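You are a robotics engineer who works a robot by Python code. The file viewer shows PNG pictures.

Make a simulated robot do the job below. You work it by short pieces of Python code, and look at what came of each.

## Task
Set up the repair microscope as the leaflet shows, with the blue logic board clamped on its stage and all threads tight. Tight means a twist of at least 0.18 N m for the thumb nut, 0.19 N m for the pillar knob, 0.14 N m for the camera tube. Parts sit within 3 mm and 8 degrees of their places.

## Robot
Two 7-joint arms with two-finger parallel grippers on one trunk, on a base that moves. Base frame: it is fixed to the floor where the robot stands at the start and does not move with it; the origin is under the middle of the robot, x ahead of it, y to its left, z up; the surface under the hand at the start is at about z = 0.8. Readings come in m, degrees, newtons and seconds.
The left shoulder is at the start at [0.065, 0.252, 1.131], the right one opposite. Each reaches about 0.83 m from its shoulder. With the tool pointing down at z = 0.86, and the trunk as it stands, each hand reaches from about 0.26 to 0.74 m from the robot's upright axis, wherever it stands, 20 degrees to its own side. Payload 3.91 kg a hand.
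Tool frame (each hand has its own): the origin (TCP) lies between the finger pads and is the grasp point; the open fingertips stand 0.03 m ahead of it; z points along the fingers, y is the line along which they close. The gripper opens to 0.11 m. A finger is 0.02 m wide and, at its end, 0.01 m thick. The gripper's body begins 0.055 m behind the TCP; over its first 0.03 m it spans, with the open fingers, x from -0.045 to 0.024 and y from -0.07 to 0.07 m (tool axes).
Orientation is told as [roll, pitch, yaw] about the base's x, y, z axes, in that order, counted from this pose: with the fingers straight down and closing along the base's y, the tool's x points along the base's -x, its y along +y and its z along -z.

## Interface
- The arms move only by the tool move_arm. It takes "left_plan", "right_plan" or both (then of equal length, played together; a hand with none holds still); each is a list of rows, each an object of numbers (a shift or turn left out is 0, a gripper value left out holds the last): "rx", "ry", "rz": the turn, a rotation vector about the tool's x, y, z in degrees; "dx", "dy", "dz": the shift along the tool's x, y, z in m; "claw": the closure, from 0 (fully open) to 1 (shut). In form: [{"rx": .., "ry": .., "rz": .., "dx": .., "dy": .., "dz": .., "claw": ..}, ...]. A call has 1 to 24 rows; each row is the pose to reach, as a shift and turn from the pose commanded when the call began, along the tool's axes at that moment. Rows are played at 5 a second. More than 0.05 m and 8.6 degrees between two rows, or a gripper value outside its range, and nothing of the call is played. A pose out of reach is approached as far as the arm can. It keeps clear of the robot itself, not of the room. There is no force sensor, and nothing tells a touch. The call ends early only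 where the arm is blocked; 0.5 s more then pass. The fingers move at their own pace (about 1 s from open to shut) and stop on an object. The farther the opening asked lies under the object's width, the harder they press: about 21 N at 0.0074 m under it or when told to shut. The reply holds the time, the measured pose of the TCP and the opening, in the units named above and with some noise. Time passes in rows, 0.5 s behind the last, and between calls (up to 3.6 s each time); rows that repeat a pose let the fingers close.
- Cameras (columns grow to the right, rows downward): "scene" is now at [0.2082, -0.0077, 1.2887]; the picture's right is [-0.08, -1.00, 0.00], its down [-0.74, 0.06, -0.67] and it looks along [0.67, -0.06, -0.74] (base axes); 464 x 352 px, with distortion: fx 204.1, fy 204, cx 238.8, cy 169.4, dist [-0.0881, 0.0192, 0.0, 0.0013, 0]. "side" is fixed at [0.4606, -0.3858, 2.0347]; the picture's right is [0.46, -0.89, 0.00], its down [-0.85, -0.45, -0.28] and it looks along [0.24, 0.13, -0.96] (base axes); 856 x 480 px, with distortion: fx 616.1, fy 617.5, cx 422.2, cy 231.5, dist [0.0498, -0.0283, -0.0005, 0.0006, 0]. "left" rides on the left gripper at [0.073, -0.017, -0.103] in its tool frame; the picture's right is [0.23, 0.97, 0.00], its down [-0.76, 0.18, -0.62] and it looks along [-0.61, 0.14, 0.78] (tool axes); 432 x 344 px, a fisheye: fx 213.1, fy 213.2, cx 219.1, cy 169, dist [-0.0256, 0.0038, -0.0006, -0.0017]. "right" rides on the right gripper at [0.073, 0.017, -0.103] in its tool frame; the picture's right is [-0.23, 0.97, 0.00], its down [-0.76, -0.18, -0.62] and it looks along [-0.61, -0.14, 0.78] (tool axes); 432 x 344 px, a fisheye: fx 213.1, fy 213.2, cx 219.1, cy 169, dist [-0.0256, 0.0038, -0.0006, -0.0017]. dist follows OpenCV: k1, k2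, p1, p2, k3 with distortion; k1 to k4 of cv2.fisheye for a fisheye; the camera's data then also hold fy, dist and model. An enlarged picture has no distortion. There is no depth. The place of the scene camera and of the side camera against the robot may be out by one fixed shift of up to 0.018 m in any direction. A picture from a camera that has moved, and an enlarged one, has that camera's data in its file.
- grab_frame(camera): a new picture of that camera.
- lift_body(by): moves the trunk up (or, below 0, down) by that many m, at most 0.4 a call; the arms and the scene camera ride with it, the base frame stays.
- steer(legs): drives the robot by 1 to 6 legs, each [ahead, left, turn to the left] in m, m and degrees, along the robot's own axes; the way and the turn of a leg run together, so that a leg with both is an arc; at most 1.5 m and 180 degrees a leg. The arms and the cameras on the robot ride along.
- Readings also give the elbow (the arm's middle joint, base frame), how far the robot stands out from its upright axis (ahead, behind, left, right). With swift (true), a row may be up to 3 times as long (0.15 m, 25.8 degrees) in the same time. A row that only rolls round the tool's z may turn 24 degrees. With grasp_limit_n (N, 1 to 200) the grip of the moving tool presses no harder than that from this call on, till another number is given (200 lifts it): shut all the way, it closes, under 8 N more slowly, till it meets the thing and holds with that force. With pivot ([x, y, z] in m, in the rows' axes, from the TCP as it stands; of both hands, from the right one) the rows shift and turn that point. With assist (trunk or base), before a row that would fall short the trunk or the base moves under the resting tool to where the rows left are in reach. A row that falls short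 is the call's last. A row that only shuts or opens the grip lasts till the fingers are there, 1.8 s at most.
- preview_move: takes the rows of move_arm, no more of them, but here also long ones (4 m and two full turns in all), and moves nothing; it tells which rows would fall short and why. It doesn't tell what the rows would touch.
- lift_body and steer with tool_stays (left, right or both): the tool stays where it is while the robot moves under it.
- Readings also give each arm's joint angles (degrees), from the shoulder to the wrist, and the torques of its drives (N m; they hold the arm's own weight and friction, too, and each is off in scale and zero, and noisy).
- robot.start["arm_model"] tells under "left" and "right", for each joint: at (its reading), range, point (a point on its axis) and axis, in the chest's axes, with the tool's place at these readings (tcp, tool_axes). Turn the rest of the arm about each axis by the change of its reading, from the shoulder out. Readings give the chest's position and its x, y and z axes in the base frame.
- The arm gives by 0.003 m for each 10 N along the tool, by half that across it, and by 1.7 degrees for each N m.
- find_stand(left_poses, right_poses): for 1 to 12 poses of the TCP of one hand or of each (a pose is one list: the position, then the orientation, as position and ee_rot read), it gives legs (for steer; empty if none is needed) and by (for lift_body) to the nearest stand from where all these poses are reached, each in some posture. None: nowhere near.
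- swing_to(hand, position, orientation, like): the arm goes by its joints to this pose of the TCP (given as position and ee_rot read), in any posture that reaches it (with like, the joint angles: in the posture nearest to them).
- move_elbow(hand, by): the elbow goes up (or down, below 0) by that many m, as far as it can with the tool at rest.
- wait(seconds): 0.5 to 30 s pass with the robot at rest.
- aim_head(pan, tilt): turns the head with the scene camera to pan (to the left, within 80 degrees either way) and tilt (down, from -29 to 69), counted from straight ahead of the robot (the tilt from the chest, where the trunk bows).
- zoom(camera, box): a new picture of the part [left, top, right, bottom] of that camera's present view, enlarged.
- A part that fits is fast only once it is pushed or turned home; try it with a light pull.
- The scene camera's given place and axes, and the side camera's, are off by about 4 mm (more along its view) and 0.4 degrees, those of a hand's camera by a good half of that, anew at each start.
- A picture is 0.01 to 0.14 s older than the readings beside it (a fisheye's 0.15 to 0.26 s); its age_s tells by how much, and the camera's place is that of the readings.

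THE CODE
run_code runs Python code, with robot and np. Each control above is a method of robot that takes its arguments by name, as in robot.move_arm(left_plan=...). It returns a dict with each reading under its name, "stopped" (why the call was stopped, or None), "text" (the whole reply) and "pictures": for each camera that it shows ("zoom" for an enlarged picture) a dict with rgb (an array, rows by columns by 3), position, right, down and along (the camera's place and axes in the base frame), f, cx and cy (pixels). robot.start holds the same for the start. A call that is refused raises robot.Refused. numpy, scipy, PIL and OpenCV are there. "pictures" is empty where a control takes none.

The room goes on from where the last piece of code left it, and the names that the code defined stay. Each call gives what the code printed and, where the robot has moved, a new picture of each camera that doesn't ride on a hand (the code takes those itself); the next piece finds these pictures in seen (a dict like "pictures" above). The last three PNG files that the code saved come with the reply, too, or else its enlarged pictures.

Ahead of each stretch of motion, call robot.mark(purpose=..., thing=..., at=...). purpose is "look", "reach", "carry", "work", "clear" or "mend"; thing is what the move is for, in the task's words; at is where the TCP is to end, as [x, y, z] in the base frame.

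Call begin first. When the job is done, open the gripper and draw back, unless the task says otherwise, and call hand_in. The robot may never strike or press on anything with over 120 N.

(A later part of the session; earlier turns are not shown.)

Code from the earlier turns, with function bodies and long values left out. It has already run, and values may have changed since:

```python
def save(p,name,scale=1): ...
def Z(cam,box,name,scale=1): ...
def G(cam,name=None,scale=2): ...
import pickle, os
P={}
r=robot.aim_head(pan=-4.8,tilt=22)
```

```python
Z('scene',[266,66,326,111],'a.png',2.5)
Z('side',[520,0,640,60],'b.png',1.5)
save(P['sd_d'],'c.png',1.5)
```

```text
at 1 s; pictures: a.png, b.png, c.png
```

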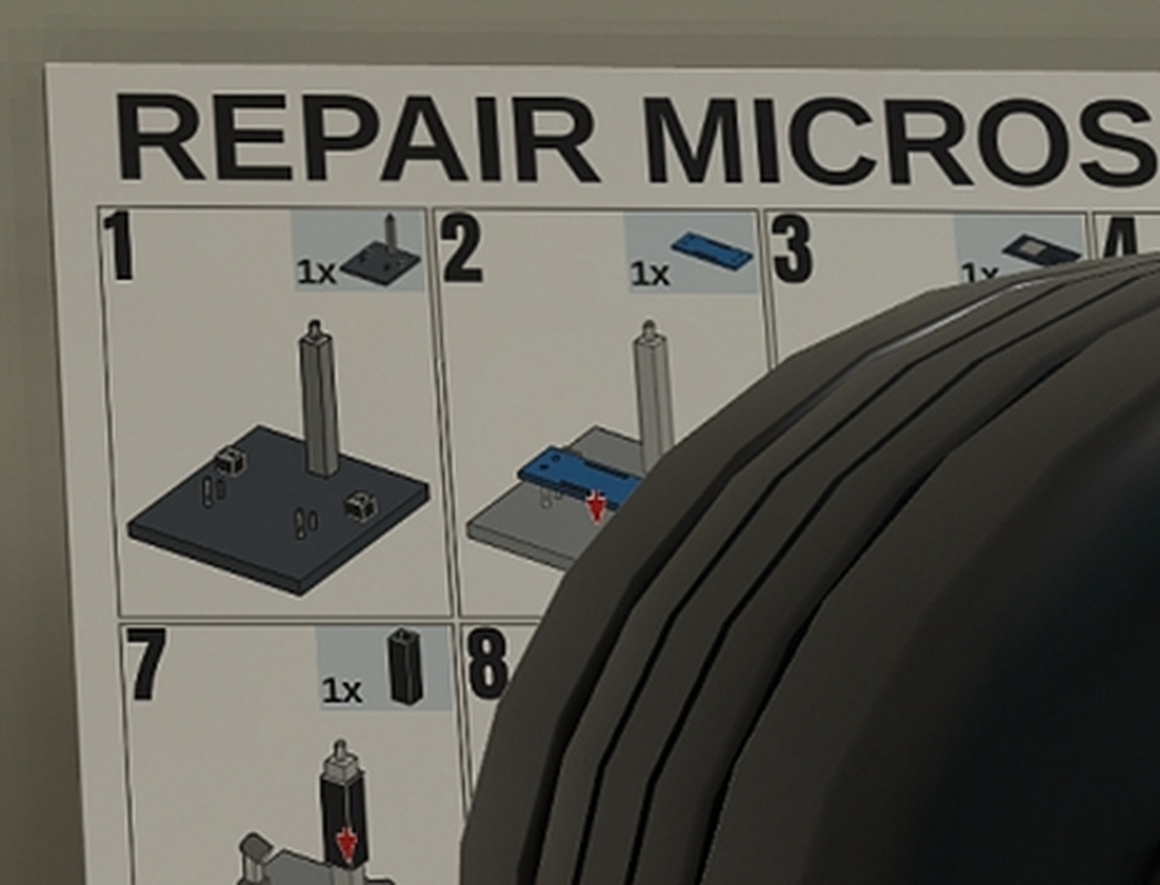

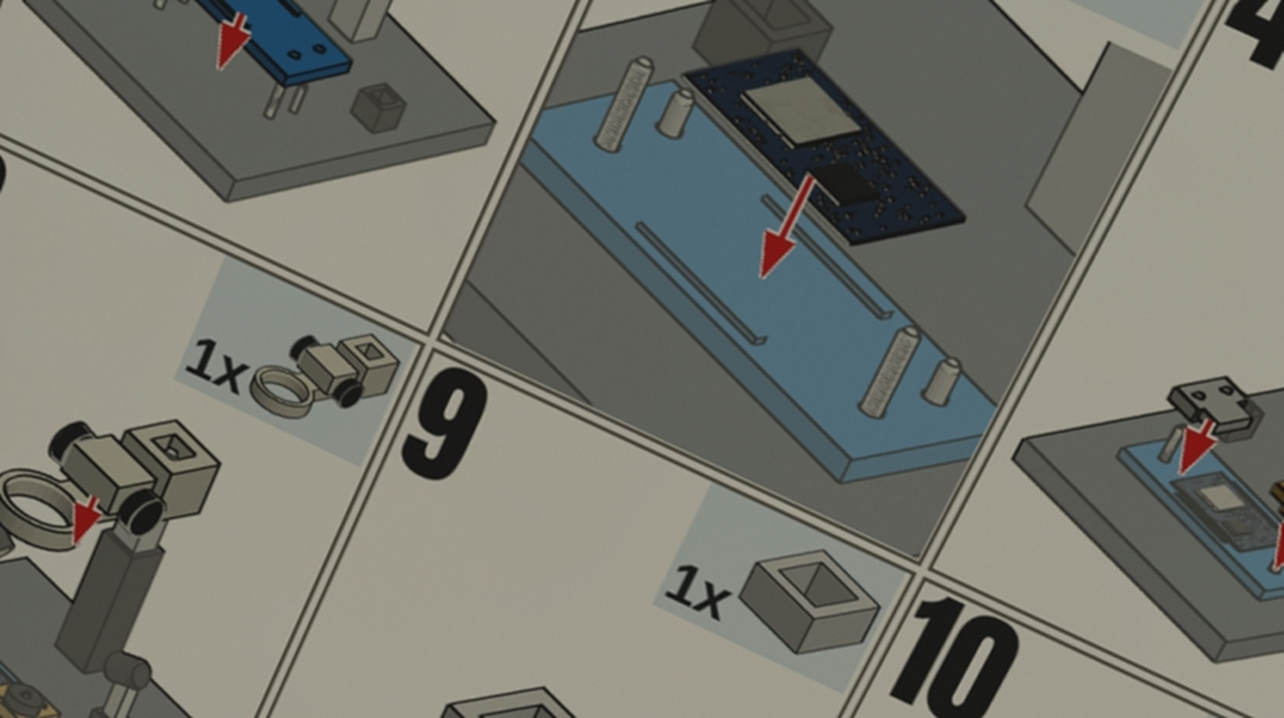

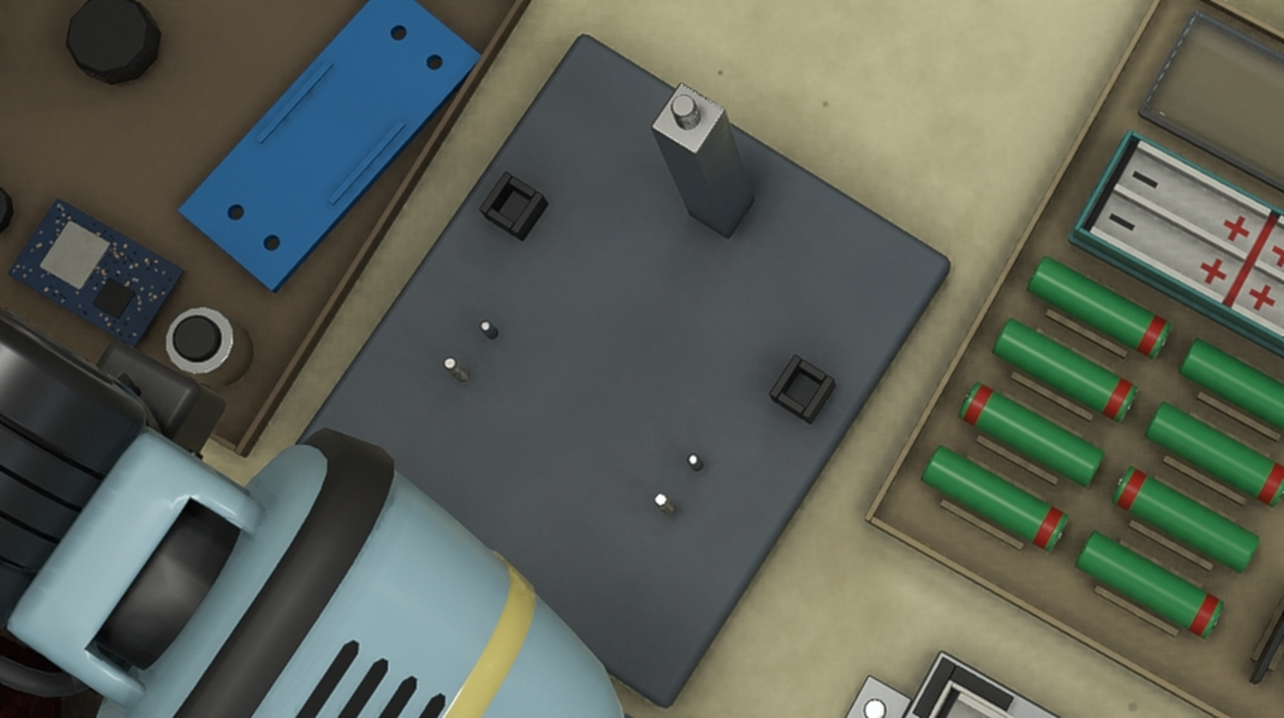

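```python
src=r'''
import numpy as np, cv2
from PIL import Image, ImageDraw
from scipy.spatial.transform import Rotation as Rot
from scipy.optimize import least_squares
R0=np.array([[-1,0,0],[0,1,0],[0,0,-1.]])
def ee2R(e): return Rot.from_euler('xyz',e,degrees=True).as_matrix()@R0
def R2ee(R): return Rot.from_matrix(R@R0.T).as_euler('xyz',degrees=True)
def camR(p):
    M=np.array([p['right'],p['down'],p['along']]).T
    u,s,vt=np.linalg.svd(M); return u@vt
CAL={c:np.zeros(6) for c in ['left','right','scene','side']}
def campose(p,cal=None):
    # correction: shift in camera axes (hand cams) or base axes (scene/side), rotation in camera axes
    c=(CAL if cal is None else cal)[p['cam']]
    R=camR(p); t=np.array(p['position'],float)
    t=t+(R@c[:3] if p['cam'] in('left','right') else c[:3])
    return R@Rot.from_rotvec(c[3:]).as_matrix(),t
def proj(p,X,cal=None):
    R,t=campose(p,cal); q=(np.atleast_2d(X)-t)@R
    m=p.get('model')
    if m=='fisheye':
        r=np.hypot(q[:,0],q[:,1]); th=np.arctan2(r,q[:,2]); k=p['dist']
        td=th*(1+k[0]*th**2+k[1]*th**4+k[2]*th**6+k[3]*th**8)
        x=q[:,0]/r*td;y=q[:,1]/r*td
    else:
        x=q[:,0]/q[:,2];y=q[:,1]/q[:,2]
        if m=='radial':
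            k=p['dist'];r2=x*x+y*y;g=1+k[0]*r2+k[1]*r2**2+k[4]*r2**3
            x,y=x*g+2*k[2]*x*y+k[3]*(r2+2*x*x),y*g+k[2]*(r2+2*y*y)+2*k[3]*x*y
    o=np.c_[x*p['f']+p['cx'],y*p.get('fy',p['f'])+p['cy']]
    return o[0] if np.ndim(X)==1 else o
def ray(p,uv,s=1,cal=None):
    R,t=campose(p,cal); u=(uv[0]+.5)/s-.5; v=(uv[1]+.5)/s-.5
    x=(u-p['cx'])/p['f'];y=(v-p['cy'])/p.get('fy',p['f'])
    m=p.get('model')
    if m=='fisheye':
        td=np.hypot(x,y);th=td;k=p['dist']
        for i in range(20): th=td/(1+k[0]*th**2+k[1]*th**4+k[2]*th**6+k[3]*th**8)
        d=np.array([x/td*np.sin(th),y/td*np.sin(th),np.cos(th)])
    elif m=='radial':
        xy=cv2.undistortPoints(np.array([[[x,y]]]),np.eye(3),np.array(p['dist']))[0,0]; d=np.array([xy[0],xy[1],1])
    else: d=np.array([x,y,1.])
    d=R@d; return t,d/np.linalg.norm(d)
def onz(p,uv,z,s=1):
    t,d=ray(p,uv,s); return t+d*(z-t[2])/d[2]
def onplane(p,uv,X0,n,s=1):
    t,d=ray(p,uv,s); return t+d*np.dot(np.array(X0)-t,n)/np.dot(d,n)
def tri(obs,cal=None):
    A=np.zeros((3,3));b=np.zeros(3);rs=[ray(p,uv,s,cal) for p,uv,s in obs]
    for t,d in rs:
        M=np.eye(3)-np.outer(d,d);A+=M;b+=M@t
    X=np.linalg.solve(A,b)
    return X,[float(np.linalg.norm(np.cross(X-t,d))) for t,d in rs]
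'''
open('lib1.py','w').write(src); exec(src)
np.set_printoptions(precision=4,suppress=True,linewidth=160)
for k,p in P.items(): p['cam']={'sc':'scene','sd':'side','r':'right','l':'left'}[k.split('_')[0]]
SC={k:(1.5 if k.startswith('sd') else 2) for k in P}
OBS={
'H1':[('sd_c',868,118),('sc_b',744,88),('l_a',299,568),('r_b',106,716),('sd_d',398,33)],
'H2':[('sd_c',923,163),('sc_b',809,94),('l_a',244,548),('r_b',66,716),('sd_d',434,62)],
'H3':[('sd_c',621,391),('sc_b',684,353),('l_a',198,247),('sd_d',235,212)],
'H4':[('sd_c',675,438),('sc_b',757,360),('l_a',111,201),('r_b',101,525),('sd_d',271,242)],
'C1':[('sd_c',853,38),('sc_b',693,50),('l_a',355,614),('r_b',139,739)],
'C2':[('sd_c',993,153),('sc_b',860,64),('r_b',38,740)],
'C3':[('sd_c',534,389),('sc_b',606,392),('l_a',260,221),('r_b',198,489)],
'C4':[('sd_c',678,509),('sc_b',801,403),('l_a',12,82),('r_b',74,490)],
'nut1':[('sd_c',229,384),('sc_b',317,522),('l_a',461,80),('r_b',401,357)],
'nut2':[('sd_b',452,83),('l_a',766,723),('r_b',602,681)],
'bFL':[('sd_c',349,371),('sc_b',424,463),('l_a',402,177),('r_b',323,419)],
'bFR':[('sd_c',541,481),('sc_b',663,452),('l_a',146,75),('r_b',163,449)],
'bNL':[('sd_c',275,484),('sc_b',412,587),('r_b',335,321)],
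'bNR':[('sc_b',661,578),('r_b',166,353),('sd_d',134,343)],
'gL':[('sd_b',723,289),('sc_b',371,78),('l_a',555,646),('sc_a',371,617)],
'gR':[('sd_b',762,330),('sc_b',433,89),('l_a',514,626),('sc_a',433,627)],
'yL':[('sd_a',105,403),('l_a',738,793)],
'yR':[('sd_a',187,403),('l_a',712,797),('sc_a',114,437)],
'pLL':[('sd_c',946,622),('r_a',611,430),('sc_c',324,465),('sd_d',449,363)],
'pLS':[('sd_c',1000,565),('r_a',615,476),('sc_c',316,446),('sd_d',486,326)],
'pRL':[('r_a',254,480),('sc_c',556,466),('sd_d',660,499)],
'pRS':[('r_a',279,520),('sc_c',538,447),('sd_d',692,460)],
'stud':[('sc_c',455,38),('sd_d',683,104)],
'hstud':[('sc_a',476,108),('sd_a',741,238)],
'eyeL':[('sc_a',334,432),('sd_a',353,645),('sd_b',747,122)],
'eyeR':[('sc_a',507,426),('sd_b',886,195),('l_a',447,735)],
'tube':[('sc_b',774,452),('sd_c',558,583),('r_b',108,434)],
'knob':[('sc_b',386,230),('sd_c',430,121),('l_a',485,472)],
}
CAMS=['left','right','scene','side']
def BA(OBS,verbose=True,sig=1.5):
    names=list(OBS)
    X0=np.array([tri([(P[k],(u,v),SC[k]) for k,u,v in OBS[n]])[0] for n in names])
    pri=np.array([[.0025]*3+[.0045]*3]*2+[[.011]*3+[.007]*3]*2).ravel()
    def res(x):
        cal={c:x[6*i:6*i+6] for i,c in enumerate(CAMS)};X=x[24:].reshape(-1,3);o=[x[:24]/pri]
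        for n,Xi in zip(names,X):
            for k,u,v in OBS[n]:
                o.append(((proj(P[k],Xi,cal)+.5)*SC[k]-.5-[u,v])/sig)
        return np.concatenate(o)
    x0=np.r_[np.concatenate([CAL[c] for c in CAMS]),X0.ravel()]
    s=least_squares(res,x0,loss='soft_l1',x_scale=1e-3)
    for i,c in enumerate(CAMS): CAL[c]=s.x[6*i:6*i+6]
    X=dict(zip(names,s.x[24:].reshape(-1,3)))
    if verbose:
        for c in CAMS: print(c,CAL[c][:3]*1000,np.degrees(CAL[c][3:]))
        for n in names:
            print(n,X[n],[round(float(np.linalg.norm((proj(P[k],X[n])+.5)*SC[k]-.5-[u,v])),1) for k,u,v in OBS[n]])
    return X
X=BA(OBS)
```

```text
left [ 1.5866  1.0079 -0.653 ] [0.0722 0.0545 0.191 ]
right [-2.0001  0.3382  1.4019] [-0.1042 -0.2519 -0.0733]
scene [-8.2964  5.0531 -0.4229] [-0.0216 -0.0829 -0.1925]
side [-7.6198  2.724  -7.061 ] [-0.0729 -0.0509 -0.0641]
H1 [0.6417 0.0032 0.8097] [0.2, 0.4, 0.6, 0.5, 0.4]
H2 [ 0.6374 -0.0183  0.8095] [0.3, 0.6, 1.4, 0.9, 0.1]
H3 [0.5362 0.0249 0.8096] [0.7, 0.5, 0.2, 0.4]
H4 [0.5318 0.0035 0.8096] [0.5, 0.2, 0.2, 0.4, 0.6]
C1 [0.6612 0.0202 0.8094] [0.3, 0.9, 0.2, 1.1]
C2 [ 0.6496 -0.0355  0.8097] [0.6, 1.9, 2.0]
C3 [0.525  0.0481 0.8083] [0.4, 0.1, 0.2, 0.7]
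C4 [ 0.5139 -0.0083  0.8094] [0.6, 5.9, 1.5, 4.1]
nut1 [0.4846 0.126  0.8145] [0.3, 0.5, 0.3, 0.6]
nut2 [0.6753 0.2567 0.8139] [0.5, 0.7, 0.7]
bFL [0.5047 0.0994 0.8089] [1.4, 0.4, 0.5, 2.0]
bFR [0.5029 0.0317 0.8087] [1.0, 0.2, 1.1, 0.6]
bNL [0.4657 0.0999 0.809 ] [0.3, 0.6, 0.5]
bNR [0.4633 0.0327 0.8082] [0.6, 1.9, 4.8]
gL [0.6538 0.1273 0.8118] [0.3, 0.3, 0.3, 0.4]
gR [0.6472 0.1064 0.812 ] [0.2, 0.2, 0.2, 0.3]
yL [0.7413 0.2487 0.8128] [0.0, 0.1]
yR [0.7516 0.2295 0.8119] [0.7, 0.8, 1.1]
pLL [ 0.5194 -0.1046  0.8524] [0.5, 0.3, 0.2, 0.5]
pLS [ 0.5415 -0.1065  0.838 ] [0.8, 0.6, 1.2, 1.0]
pRL [ 0.5111 -0.212   0.8518] [0.4, 0.8, 0.5]
pRS [ 0.5327 -0.2137  0.8376] [0.1, 0.2, 0.3]
stud [ 0.6381 -0.1682  1.0008] [0.2, 0.2]
hstud [0.8361 0.0913 0.8888] [0.3, 0.2]
eyeL [0.7052 0.1374 0.849 ] [0.4, 0.7, 1.2]
eyeR [0.704  0.0794 0.8488] [0.4, 0.5, 0.9]
tube [ 0.4785 -0.0002  0.8436] [0.2, 0.8, 1.8]
knob [0.5787 0.1138 0.8228] [1.6, 1.1, 2.8]
at 1 s; pictures: none, as the robot has not moved
```

```python
src=r'''
SIZE={'scene':(464,352),'side':(856,480),'left':(432,344),'right':(432,344)}
def grab(cam):
    p=robot.grab_frame(camera=cam)['pictures'][cam]; p['cam']=cam; return p
def look(cam,Xc,hw,key=None,name=None,out=1000,base=None):
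    b=base or grab(cam); R,t=campose(b); Xc=np.array(Xc,float)
    d=Xc-t; d/=np.linalg.norm(d); e1=np.cross(R[:,1],d); e1/=np.linalg.norm(e1); e2=np.cross(d,e1)
    c=proj(b,Xc); q=proj(b,np.array([Xc+hw*e1,Xc-hw*e1,Xc+hw*e2,Xc-hw*e2]))
    w=np.abs(q[:,0]-c[0]).max(); h=np.abs(q[:,1]-c[1]).max(); W,H=SIZE[cam]
    if cam in('side','scene'): w=max(w,h*W/H); h=w*H/W
    box=[max(0,c[0]-w),max(0,c[1]-h),min(W,c[0]+w),min(H,c[1]+h)]
    p=robot.zoom(camera=cam,box=[int(round(v)) for v in box])['pictures']['zoom']; p['cam']=cam
    s={'side':1.5,'scene':2.5}.get(cam,2.5); p['s']=s
    if key: P[key]=p; SC[key]=s
    if name: show(p,name)
    return p
def show(p,name,curves=(),pts=(),gain=1.0,gamma=1.0,s=None):
    s=s or p.get('s',2)
    a=p['rgb']
    if gain!=1 or gamma!=1: a=np.clip(255*gain*(a/255.)**gamma,0,255).astype(np.uint8)
    im=Image.fromarray(a); im=im.resize((int(round(im.width*s)),int(round(im.height*s))),Image.LANCZOS); d=ImageDraw.Draw(im)
    cols=['red','lime','cyan','yellow','magenta','orange']
    for i,c in enumerate(curves):
        col=cols[0]
        if isinstance(c,tuple): c,col=c
        q=(proj(p,np.array(c))+.5)*s-.5; d.line([tuple(v) for v in q],fill=col,width=1)
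    for x in pts:
        q=(proj(p,np.array(x))+.5)*s-.5; d.line([q[0]-5,q[1],q[0]+5,q[1]],fill='yellow'); d.line([q[0],q[1]-5,q[0],q[1]+5],fill='yellow')
    im.save(name)
def circ(c,r,n=(0,0,1),N=48):
    n=np.array(n,float);n/=np.linalg.norm(n);a=np.cross(n,[0,1,0] if abs(n[1])<.9 else [1,0,0]);a/=np.linalg.norm(a);b=np.cross(n,a)
    t=np.linspace(0,2*np.pi,N+1)[:,None]; return np.array(c)+r*(np.cos(t)*a+np.sin(t)*b)
def Rz(a): return Rot.from_euler('z',a,degrees=True).as_matrix()
def rect(c,lx,ly,yaw=0):
    return np.array(c)+np.array([[1,1,0],[1,-1,0],[-1,-1,0],[-1,1,0],[1,1,0]])*[lx/2,ly/2,0]@Rz(yaw).T
def T(*obs):
    X,e=tri([(P[k],(u,v),SC[k]) for k,u,v in obs]); print(np.round(X,4),np.round(np.array(e)*1000,2)); return X
def OZ(k,z,*uvs):
    o=np.array([onz(P[k],uv,z,SC[k]) for uv in uvs]); return o
'''
open('lib2.py','w').write(src); exec(src)
look('left',[0.56,0.02,0.806],0.06,'l_b','a.png')
look('right',[0.52,0.03,0.806],0.07,'r_c','b.png')
look('side',[0.585,0.0,0.806],0.05,'sd_e','c.png')
```

```text
at 1 s; pictures: a.png, b.png, c.png
```

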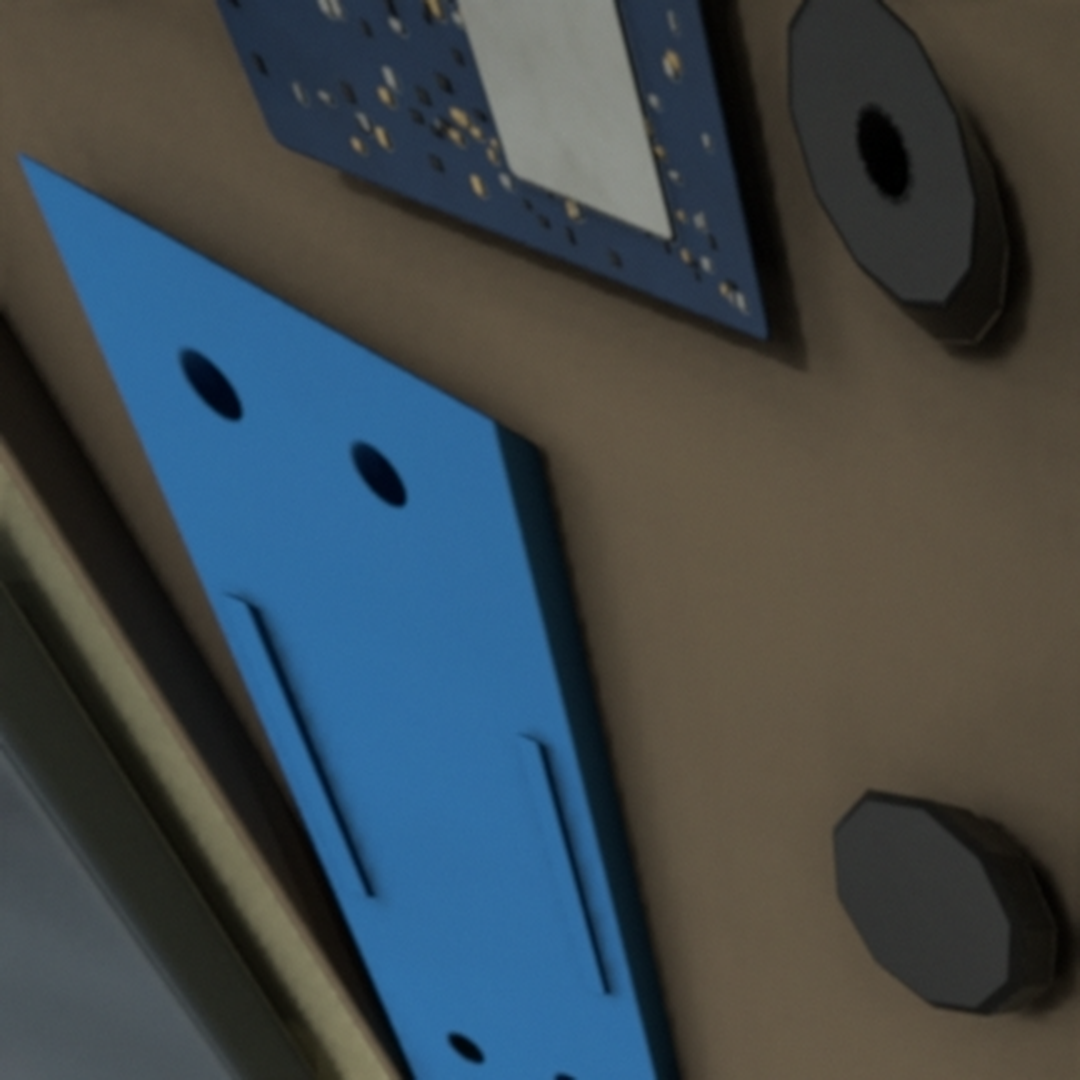

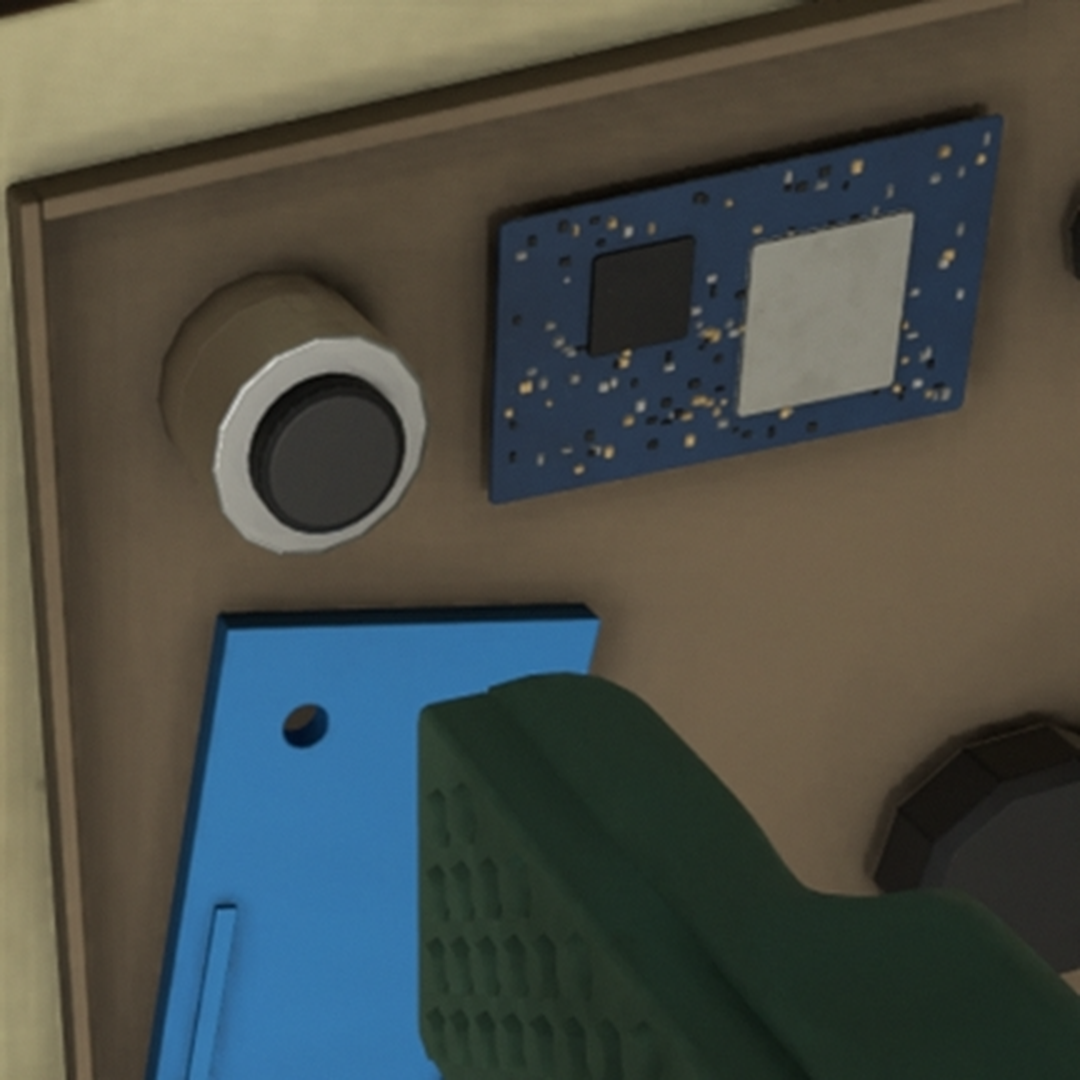

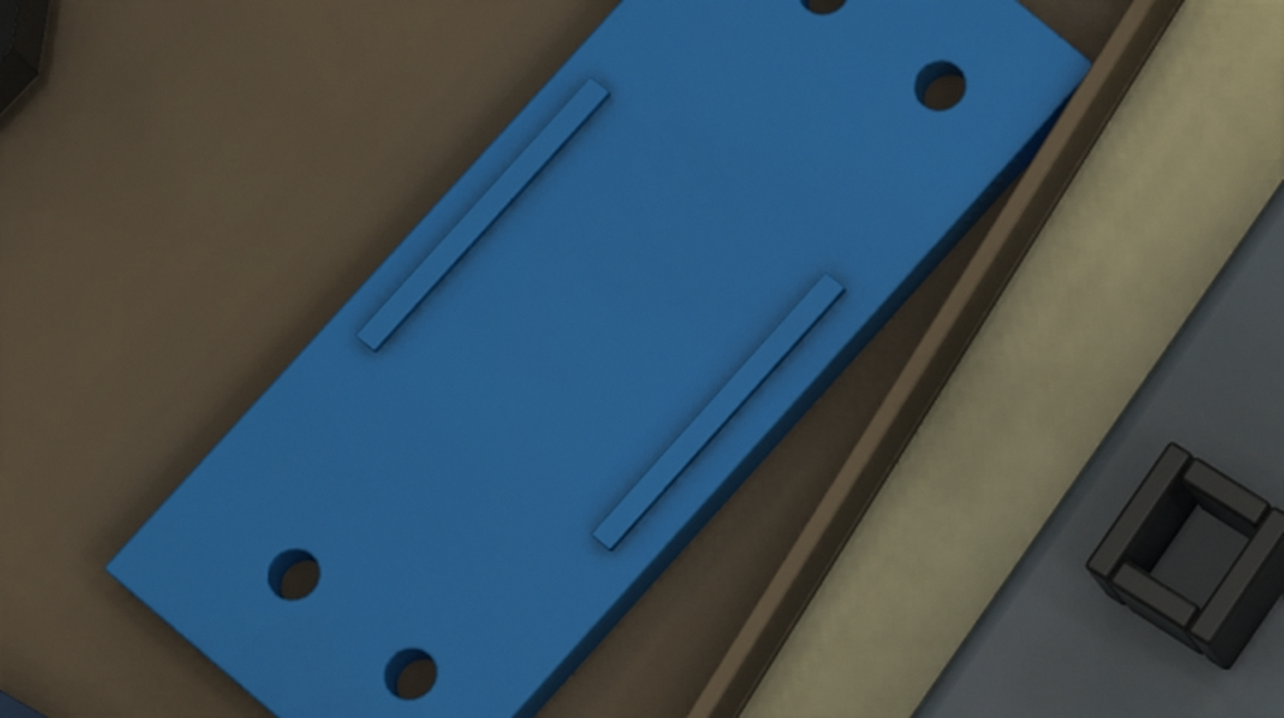

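```python
src=r'''
def VZ(k,xy,uv):
    t,d=ray(P[k],uv,SC[k]); l=np.dot(np.array(xy[:2])-t[:2],d[:2])/np.dot(d[:2],d[:2]); X=t+l*d
    return round(float(X[2]),4),round(float(np.linalg.norm(X[:2]-np.array(xy[:2]))*1000),2)
'''
open('lib2.py','a').write(src); exec(src)
c3=T(('l_b',496,423),('r_c',598,619),('sd_e',107,569),('sc_b',606,392))
print('plate bottom',VZ('l_b',c3,(544,450)),VZ('r_c',c3,(585,604)),VZ('sc_b',c3,(606,405)))
c4=T(('l_b',18,151),('r_c',228,629),('sc_b',801,403))
print(VZ('r_c',c4,(220,613)))
print('ribs',OZ('sd_e',0.811,(590,79),(609,93),(358,337),(376,351),(826,274),(845,289),(593,535),(612,549)))
T(('sd_e',593,535),('l_b',246,598),('r_c',236,908))
T(('sd_e',358,337),('l_b',540,739))
print('rim',); T(('r_c',20,203),('sc_b',908,622),('sd_d',243,453))
print(OZ('sd_e',0.811,(1133,0),(688,717),(1150,0),(706,717)))
b=T(('l_b',766,339),('r_c',961,407),('sc_b',424,463)); print('board',VZ('l_b',b,(806,370)))
b=T(('r_c',1002,117),('sc_b',412,587),('sd_c',275,484)); print('board',VZ('r_c',b,(985,104)),VZ('sc_b',b,(413,603)))
T(('r_c',491,502),('sc_b',663,452),('sd_c',541,481));T(('r_c',501,225),('sc_b',661,578))
print('shield');T(('r_c',892,385),('l_b',672,238),('sc_b',459,476))
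print('pin bases',VZ('r_a',X['pLL'],(604,381)),VZ('sc_c',X['pLL'],(319,508)),VZ('r_a',X['pRL'],(270,429)),VZ('sc_c',X['pRL'],(541,509)))
print('hole',np.linalg.norm(np.diff(OZ('sd_e',0.8095,(267,574),(320,574)),axis=0)))
look('side',[0.53,-0.16,0.83],0.05,'sd_f','a.png')
look('right',[0.53,-0.105,0.83],0.03,'r_d','b.png')
look('right',[0.525,-0.213,0.83],0.03,'r_e','c.png')
```

```text
[0.525  0.0482 0.8086] [0.13 0.15 0.11 0.18]
plate bottom (0.8006, 0.41) (0.8025, 0.19) (0.8017, 0.58)
[ 0.5137 -0.0081  0.8103] [0.74 0.81 1.44]
(0.802, 0.72)
ribs [[ 0.6153  0.0249  0.811 ]
 [ 0.6148  0.0215  0.811 ]
 [ 0.5687  0.0341  0.811 ]
 [ 0.5681  0.0308  0.811 ]
 [ 0.6064 -0.0186  0.811 ]
 [ 0.6058 -0.0221  0.811 ]
 [ 0.5598 -0.0092  0.811 ]
 [ 0.5593 -0.0126  0.811 ]]
[ 0.5596 -0.0092  0.8113] [0.17 0.22 0.13]
[0.5687 0.0343 0.8105] [0.06 0.06]
rim
[ 0.4461 -0.0334  0.8061] [0.19 0.09 0.17]
[[ 0.6603 -0.0364  0.811 ]
 [ 0.544  -0.0339  0.811 ]
 [ 0.6614 -0.0385  0.811 ]
 [ 0.5451 -0.0361  0.811 ]]
[0.5048 0.0992 0.809 ] [0.34 0.02 0.33]
board (0.8004, 0.02)
[0.4657 0.0999 0.809 ] [0.12 0.16 0.1 ]
board (0.8031, 0.69) (0.8008, 1.03)
[0.5027 0.0316 0.8093] [0.17 0.08 0.12]
[0.464  0.0328 0.8075] [0.31 0.31]
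shield
[0.4986 0.0886 0.8103] [0.28 0.09 0.32]
pin bases (0.8172, 0.1) (0.8179, 1.11) (0.8168, 0.08) (0.8175, 1.44)
hole 0.007285537408287118
at 1 s; pictures: a.png, b.png, c.png
```

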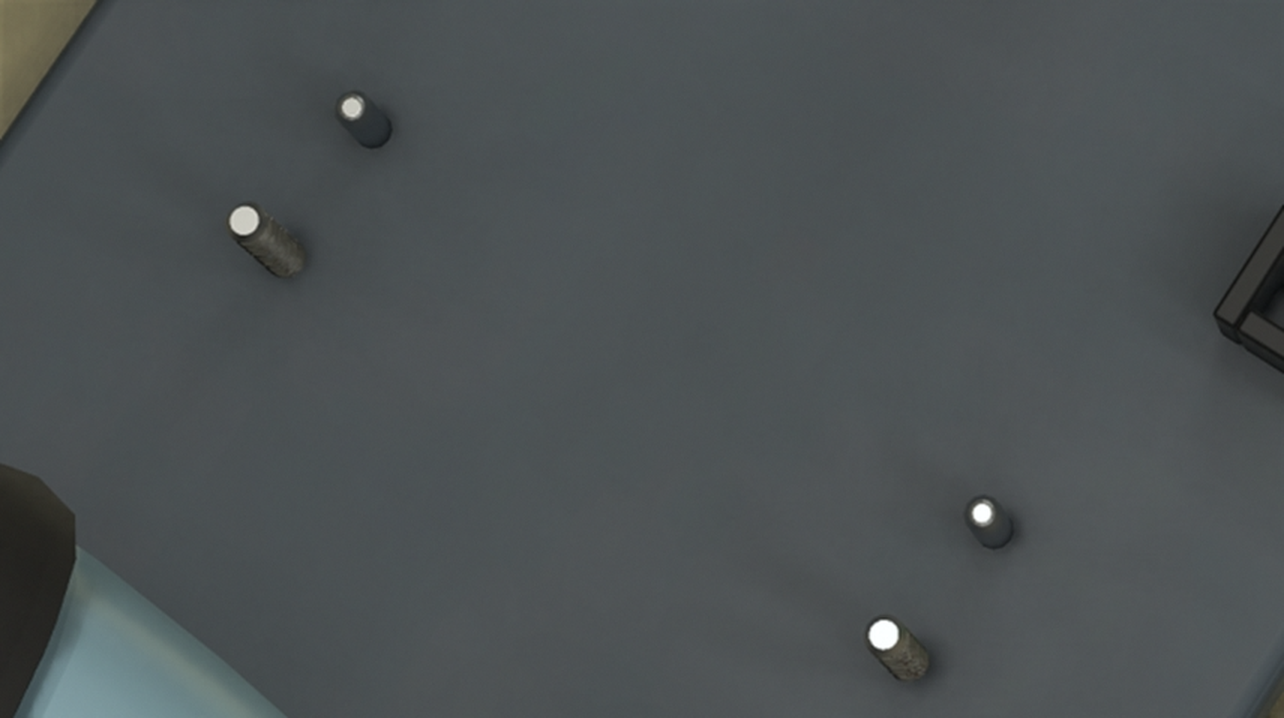

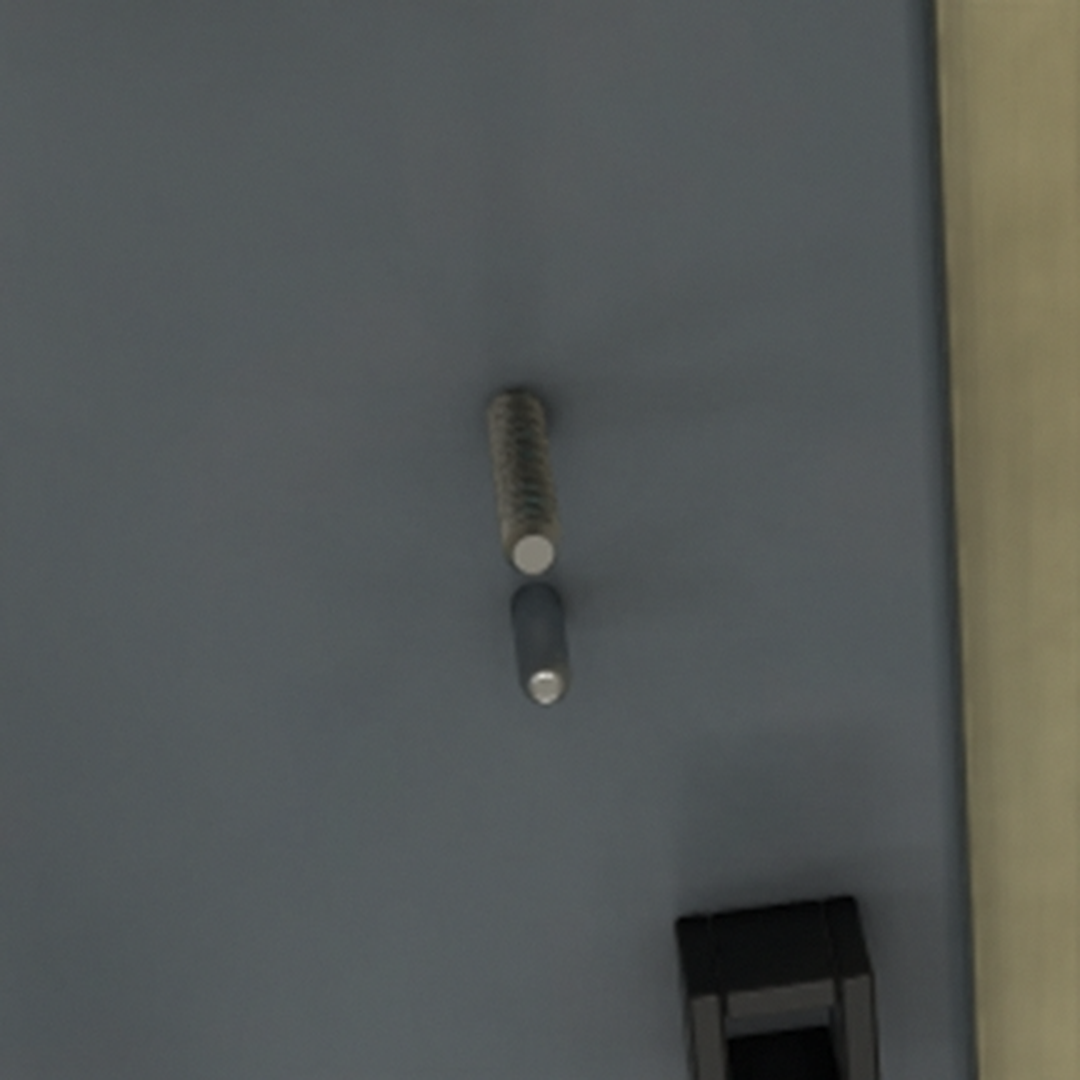

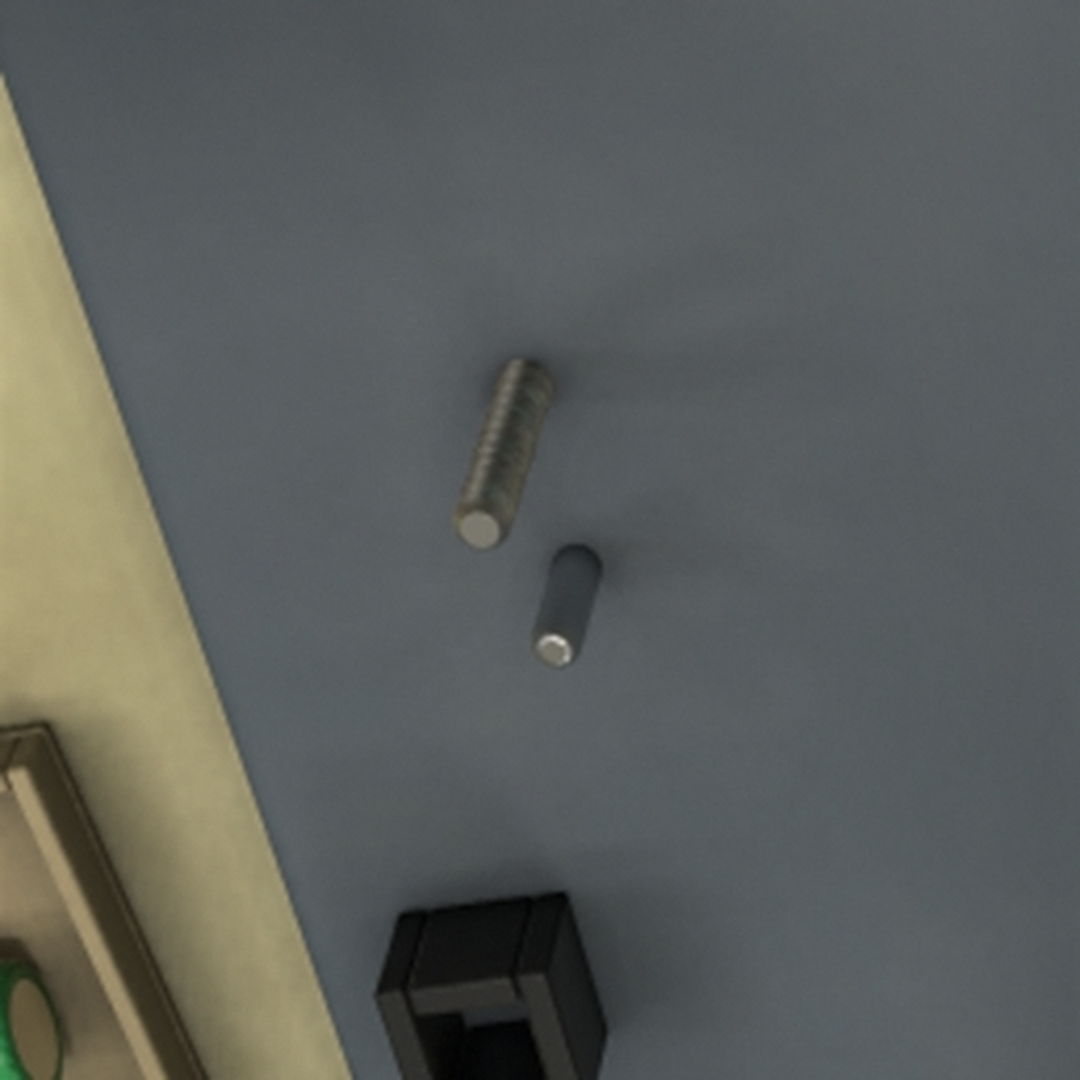

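```python
for n,o in {'pLL':[('sd_f',244,220),('r_d',533,554)],'pLS':[('sd_f',351,107),('r_d',546,686)],'pRL':[('sd_f',883,634),('r_e',479,528)],'pRS':[('sd_f',981,512),('r_e',554,650)]}.items(): OBS[n]+=o; T(*OBS[n])
print('sleeve top corners')
T(('sc_a',701,41),('sd_a',1038,315));T(('sc_a',777,41),('sd_a',1141,366));T(('sc_a',699,85),('sd_a',977,410));T(('sc_a',781,85),('sd_a',1077,463))
print('sleeve stand');T(('sc_a',800,282),('sd_a',1122,620))
print('cam top');T(('sc_a',263,240),('sd_a',486,190))
print('collar');T(('sc_a',108,260),('sd_a',316,68));T(('sc_a',174,279),('sd_a',381,156));T(('sc_a',119,333),('sd_a',274,224))
print('head tubes');T(('sc_a',369,210),('sd_a',495,388));T(('sc_a',545,208),('sd_a',696,495))
print('cups');T(('sc_a',231,420),('sd_a',325,461));T(('sc_a',219,557),('sd_b',637,158),('sc_b',219,18))
print('lamps');T(('sc_a',716,287),('sd_b',1145,136));T(('sc_a',717,393),('sd_b',1058,272))
ps=grab('scene');psd=grab('side');P['sc_full1']=ps;SC['sc_full1']=1;P['sd_full']=psd;SC['sd_full']=1
print('leaflet corner BL');T(('sc_full1',271.5,146.5),('sd_full',440,98))
print('table', OZ('sd_full',0.8,(525,480),(612,300),(150,275),(280,25)))
look('side',[0.52,0.21,0.83],0.07,'sd_g','a.png')
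look('right',[0.55,0.21,0.83],0.1,'r_f','b.png')
look('left',[0.56,0.21,0.83],0.08,'l_c','c.png')
```

```text
[ 0.5195 -0.1046  0.8524] [0.19 0.01 0.16 0.19 0.14 0.27]
[ 0.5416 -0.1064  0.8378] [0.26 0.26 0.46 0.42 0.22 0.15]
[ 0.511  -0.212   0.8519] [0.12 0.32 0.22 0.14 0.21]
[ 0.5328 -0.2137  0.8375] [0.11 0.08 0.22 0.14 0.3 ]
sleeve top corners
[0.8461 0.0075 0.9067] [0.36 0.36]
[ 0.8467 -0.0208  0.9048] [0.04 0.04]
[0.8172 0.0086 0.9062] [0.08 0.08]
[ 0.8164 -0.0204  0.9055] [0.47 0.47]
sleeve stand
[ 0.8105 -0.0252  0.8218] [0.02 0.02]
cam top
[0.8346 0.1805 0.8359] [0.14 0.14]
collar
[0.8493 0.2473 0.8196] [0.59 0.59]
[0.8355 0.2189 0.8189] [0.1 0.1]
[0.8056 0.235  0.8169] [0.39 0.39]
head tubes
[0.7714 0.1239 0.8913] [0.17 0.17]
[0.77   0.0643 0.89  ] [0.49 0.49]
cups
[0.7536 0.1865 0.8154] [0. 0.]
[0.6813 0.18   0.8167] [0.19 0.39 0.25]
lamps
[0.7634 0.0067 0.8574] [0.05 0.05]
[0.7057 0.0081 0.8573] [0.15 0.15]
leaflet corner BL
[ 0.8897 -0.1802  1.1401] [7.83 7.83]
table [[ 0.4298 -0.6085  0.8   ]
 [ 0.8134 -0.6216  0.8   ]
 [ 0.428   0.2242  0.8   ]
 [ 1.0446  0.2927  0.8   ]]
at 1 s; pictures: a.png, b.png, c.png
```

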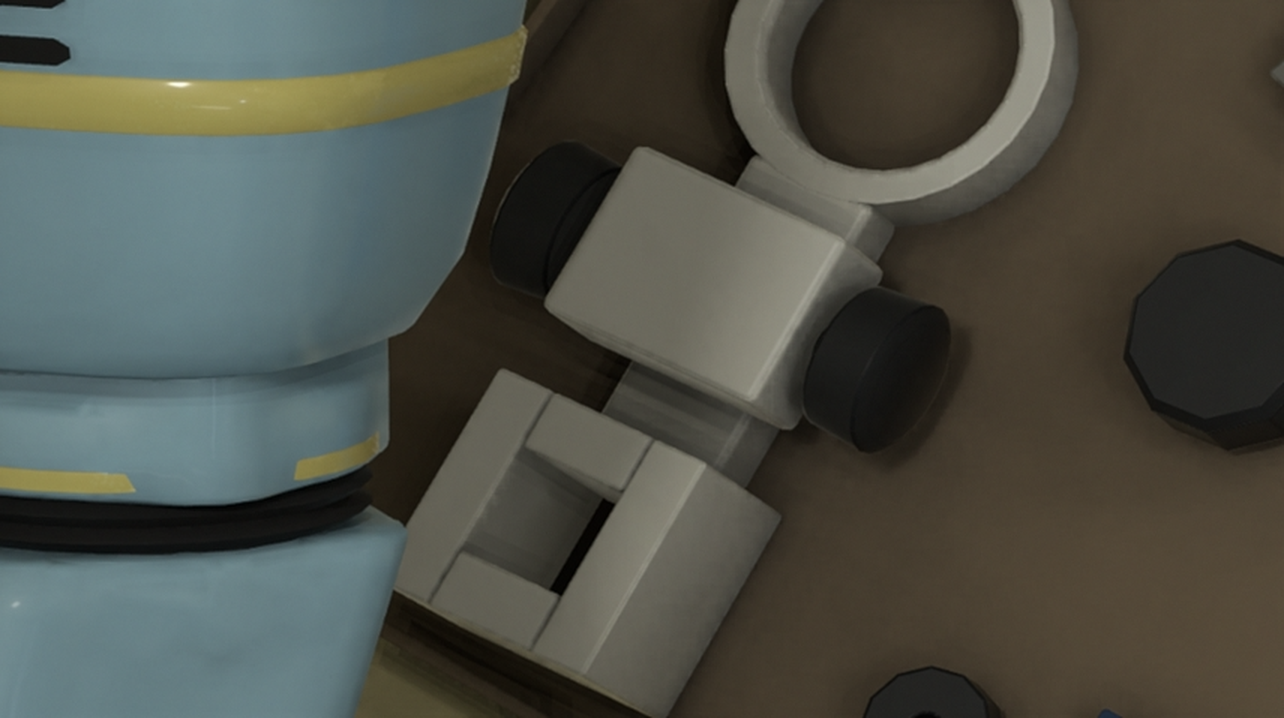

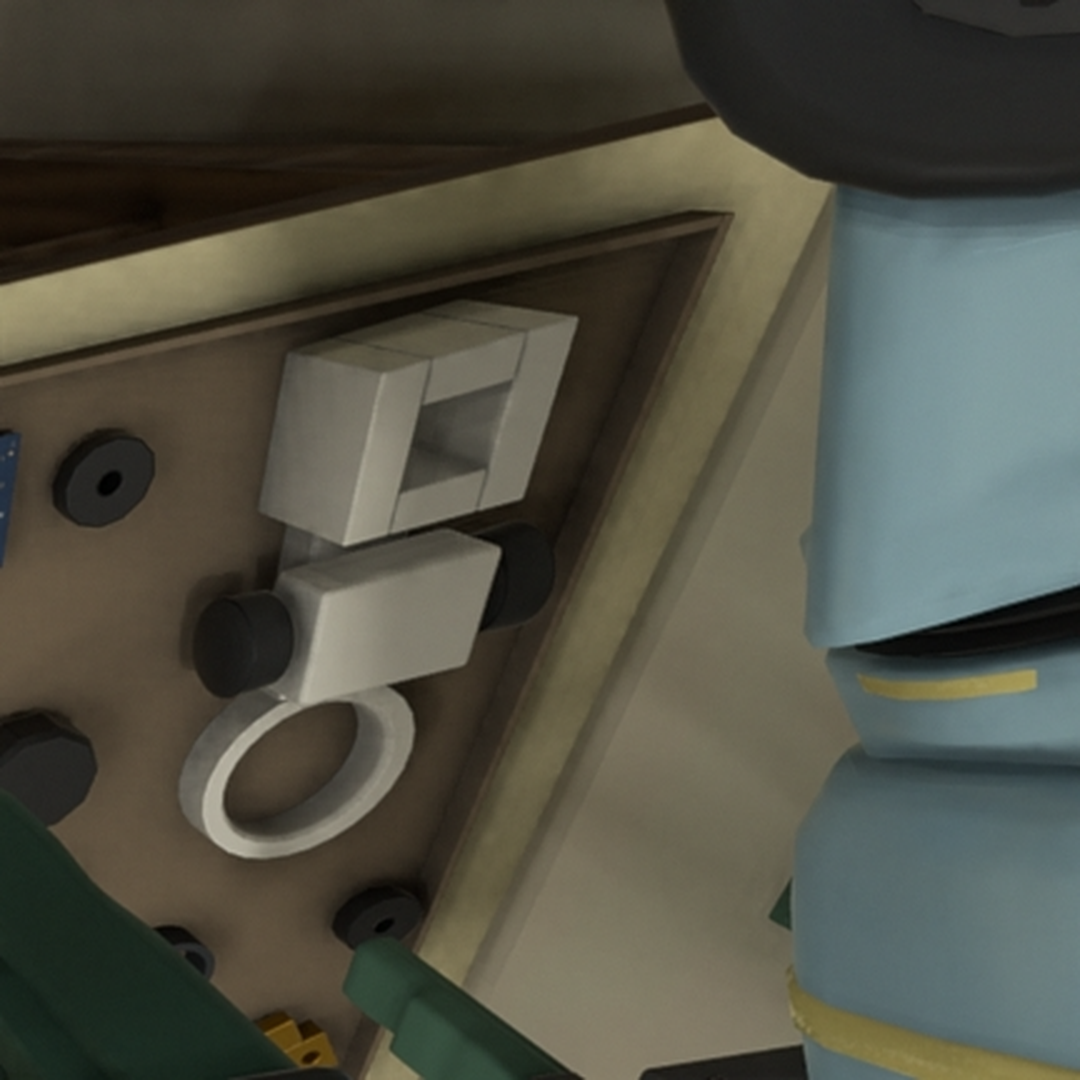

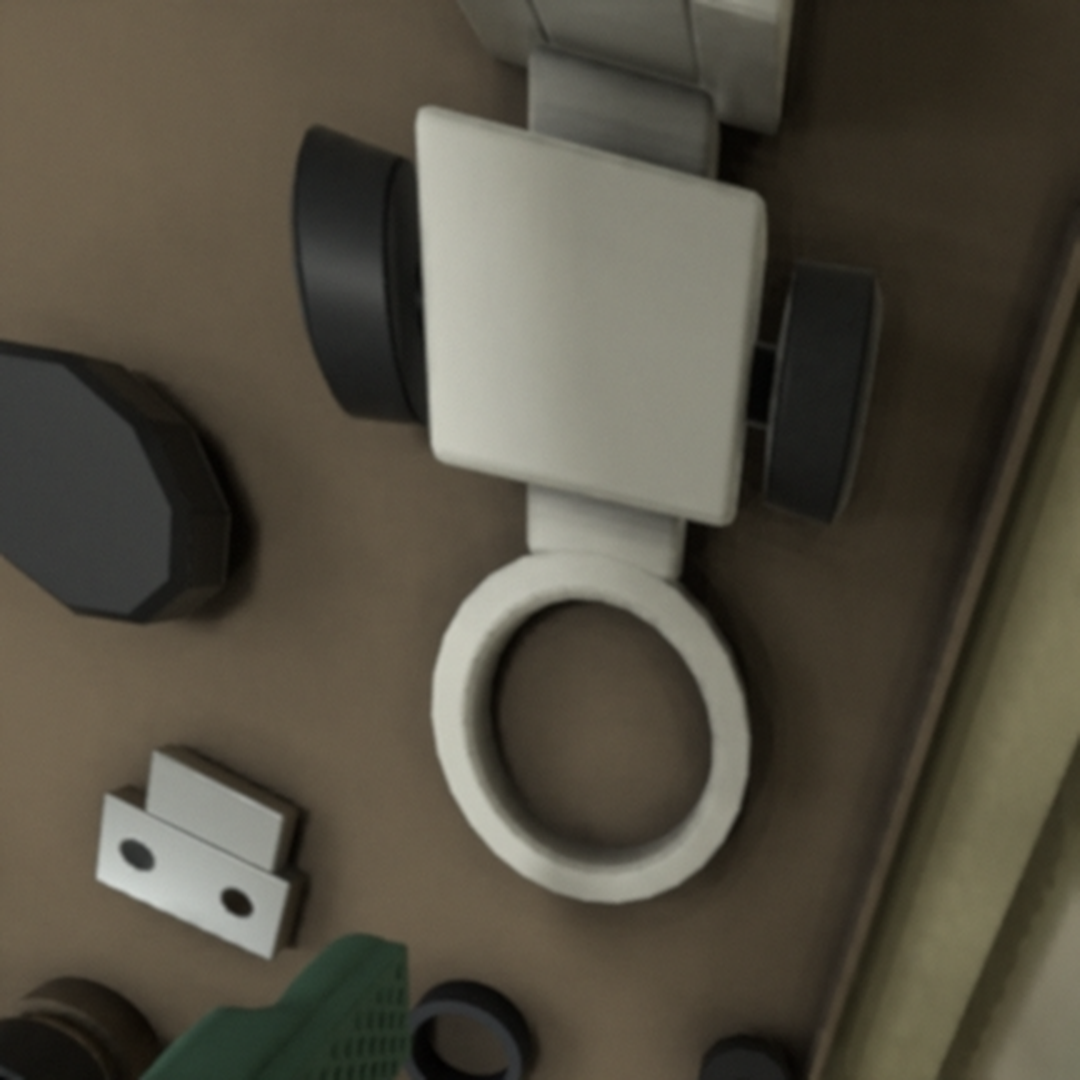

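```python
def ZK(cam,box,key,name=None,s=None):
    p=robot.zoom(camera=cam,box=box)['pictures']['zoom'];p['cam']=cam;p['s']=s or {'side':1.5}.get(cam,2.5);P[key]=p;SC[key]=p['s']
    if name: show(p,name)
    return p
ZK('scene',[120,100,300,236],'sc_sh','a.png')
ZK('side',[180,0,500,180],'sd_sh','b.png')
ZK('side',[0,200,400,480],'sd_fl','c.png')
```

```text
at 1 s; pictures: a.png, b.png, c.png
```

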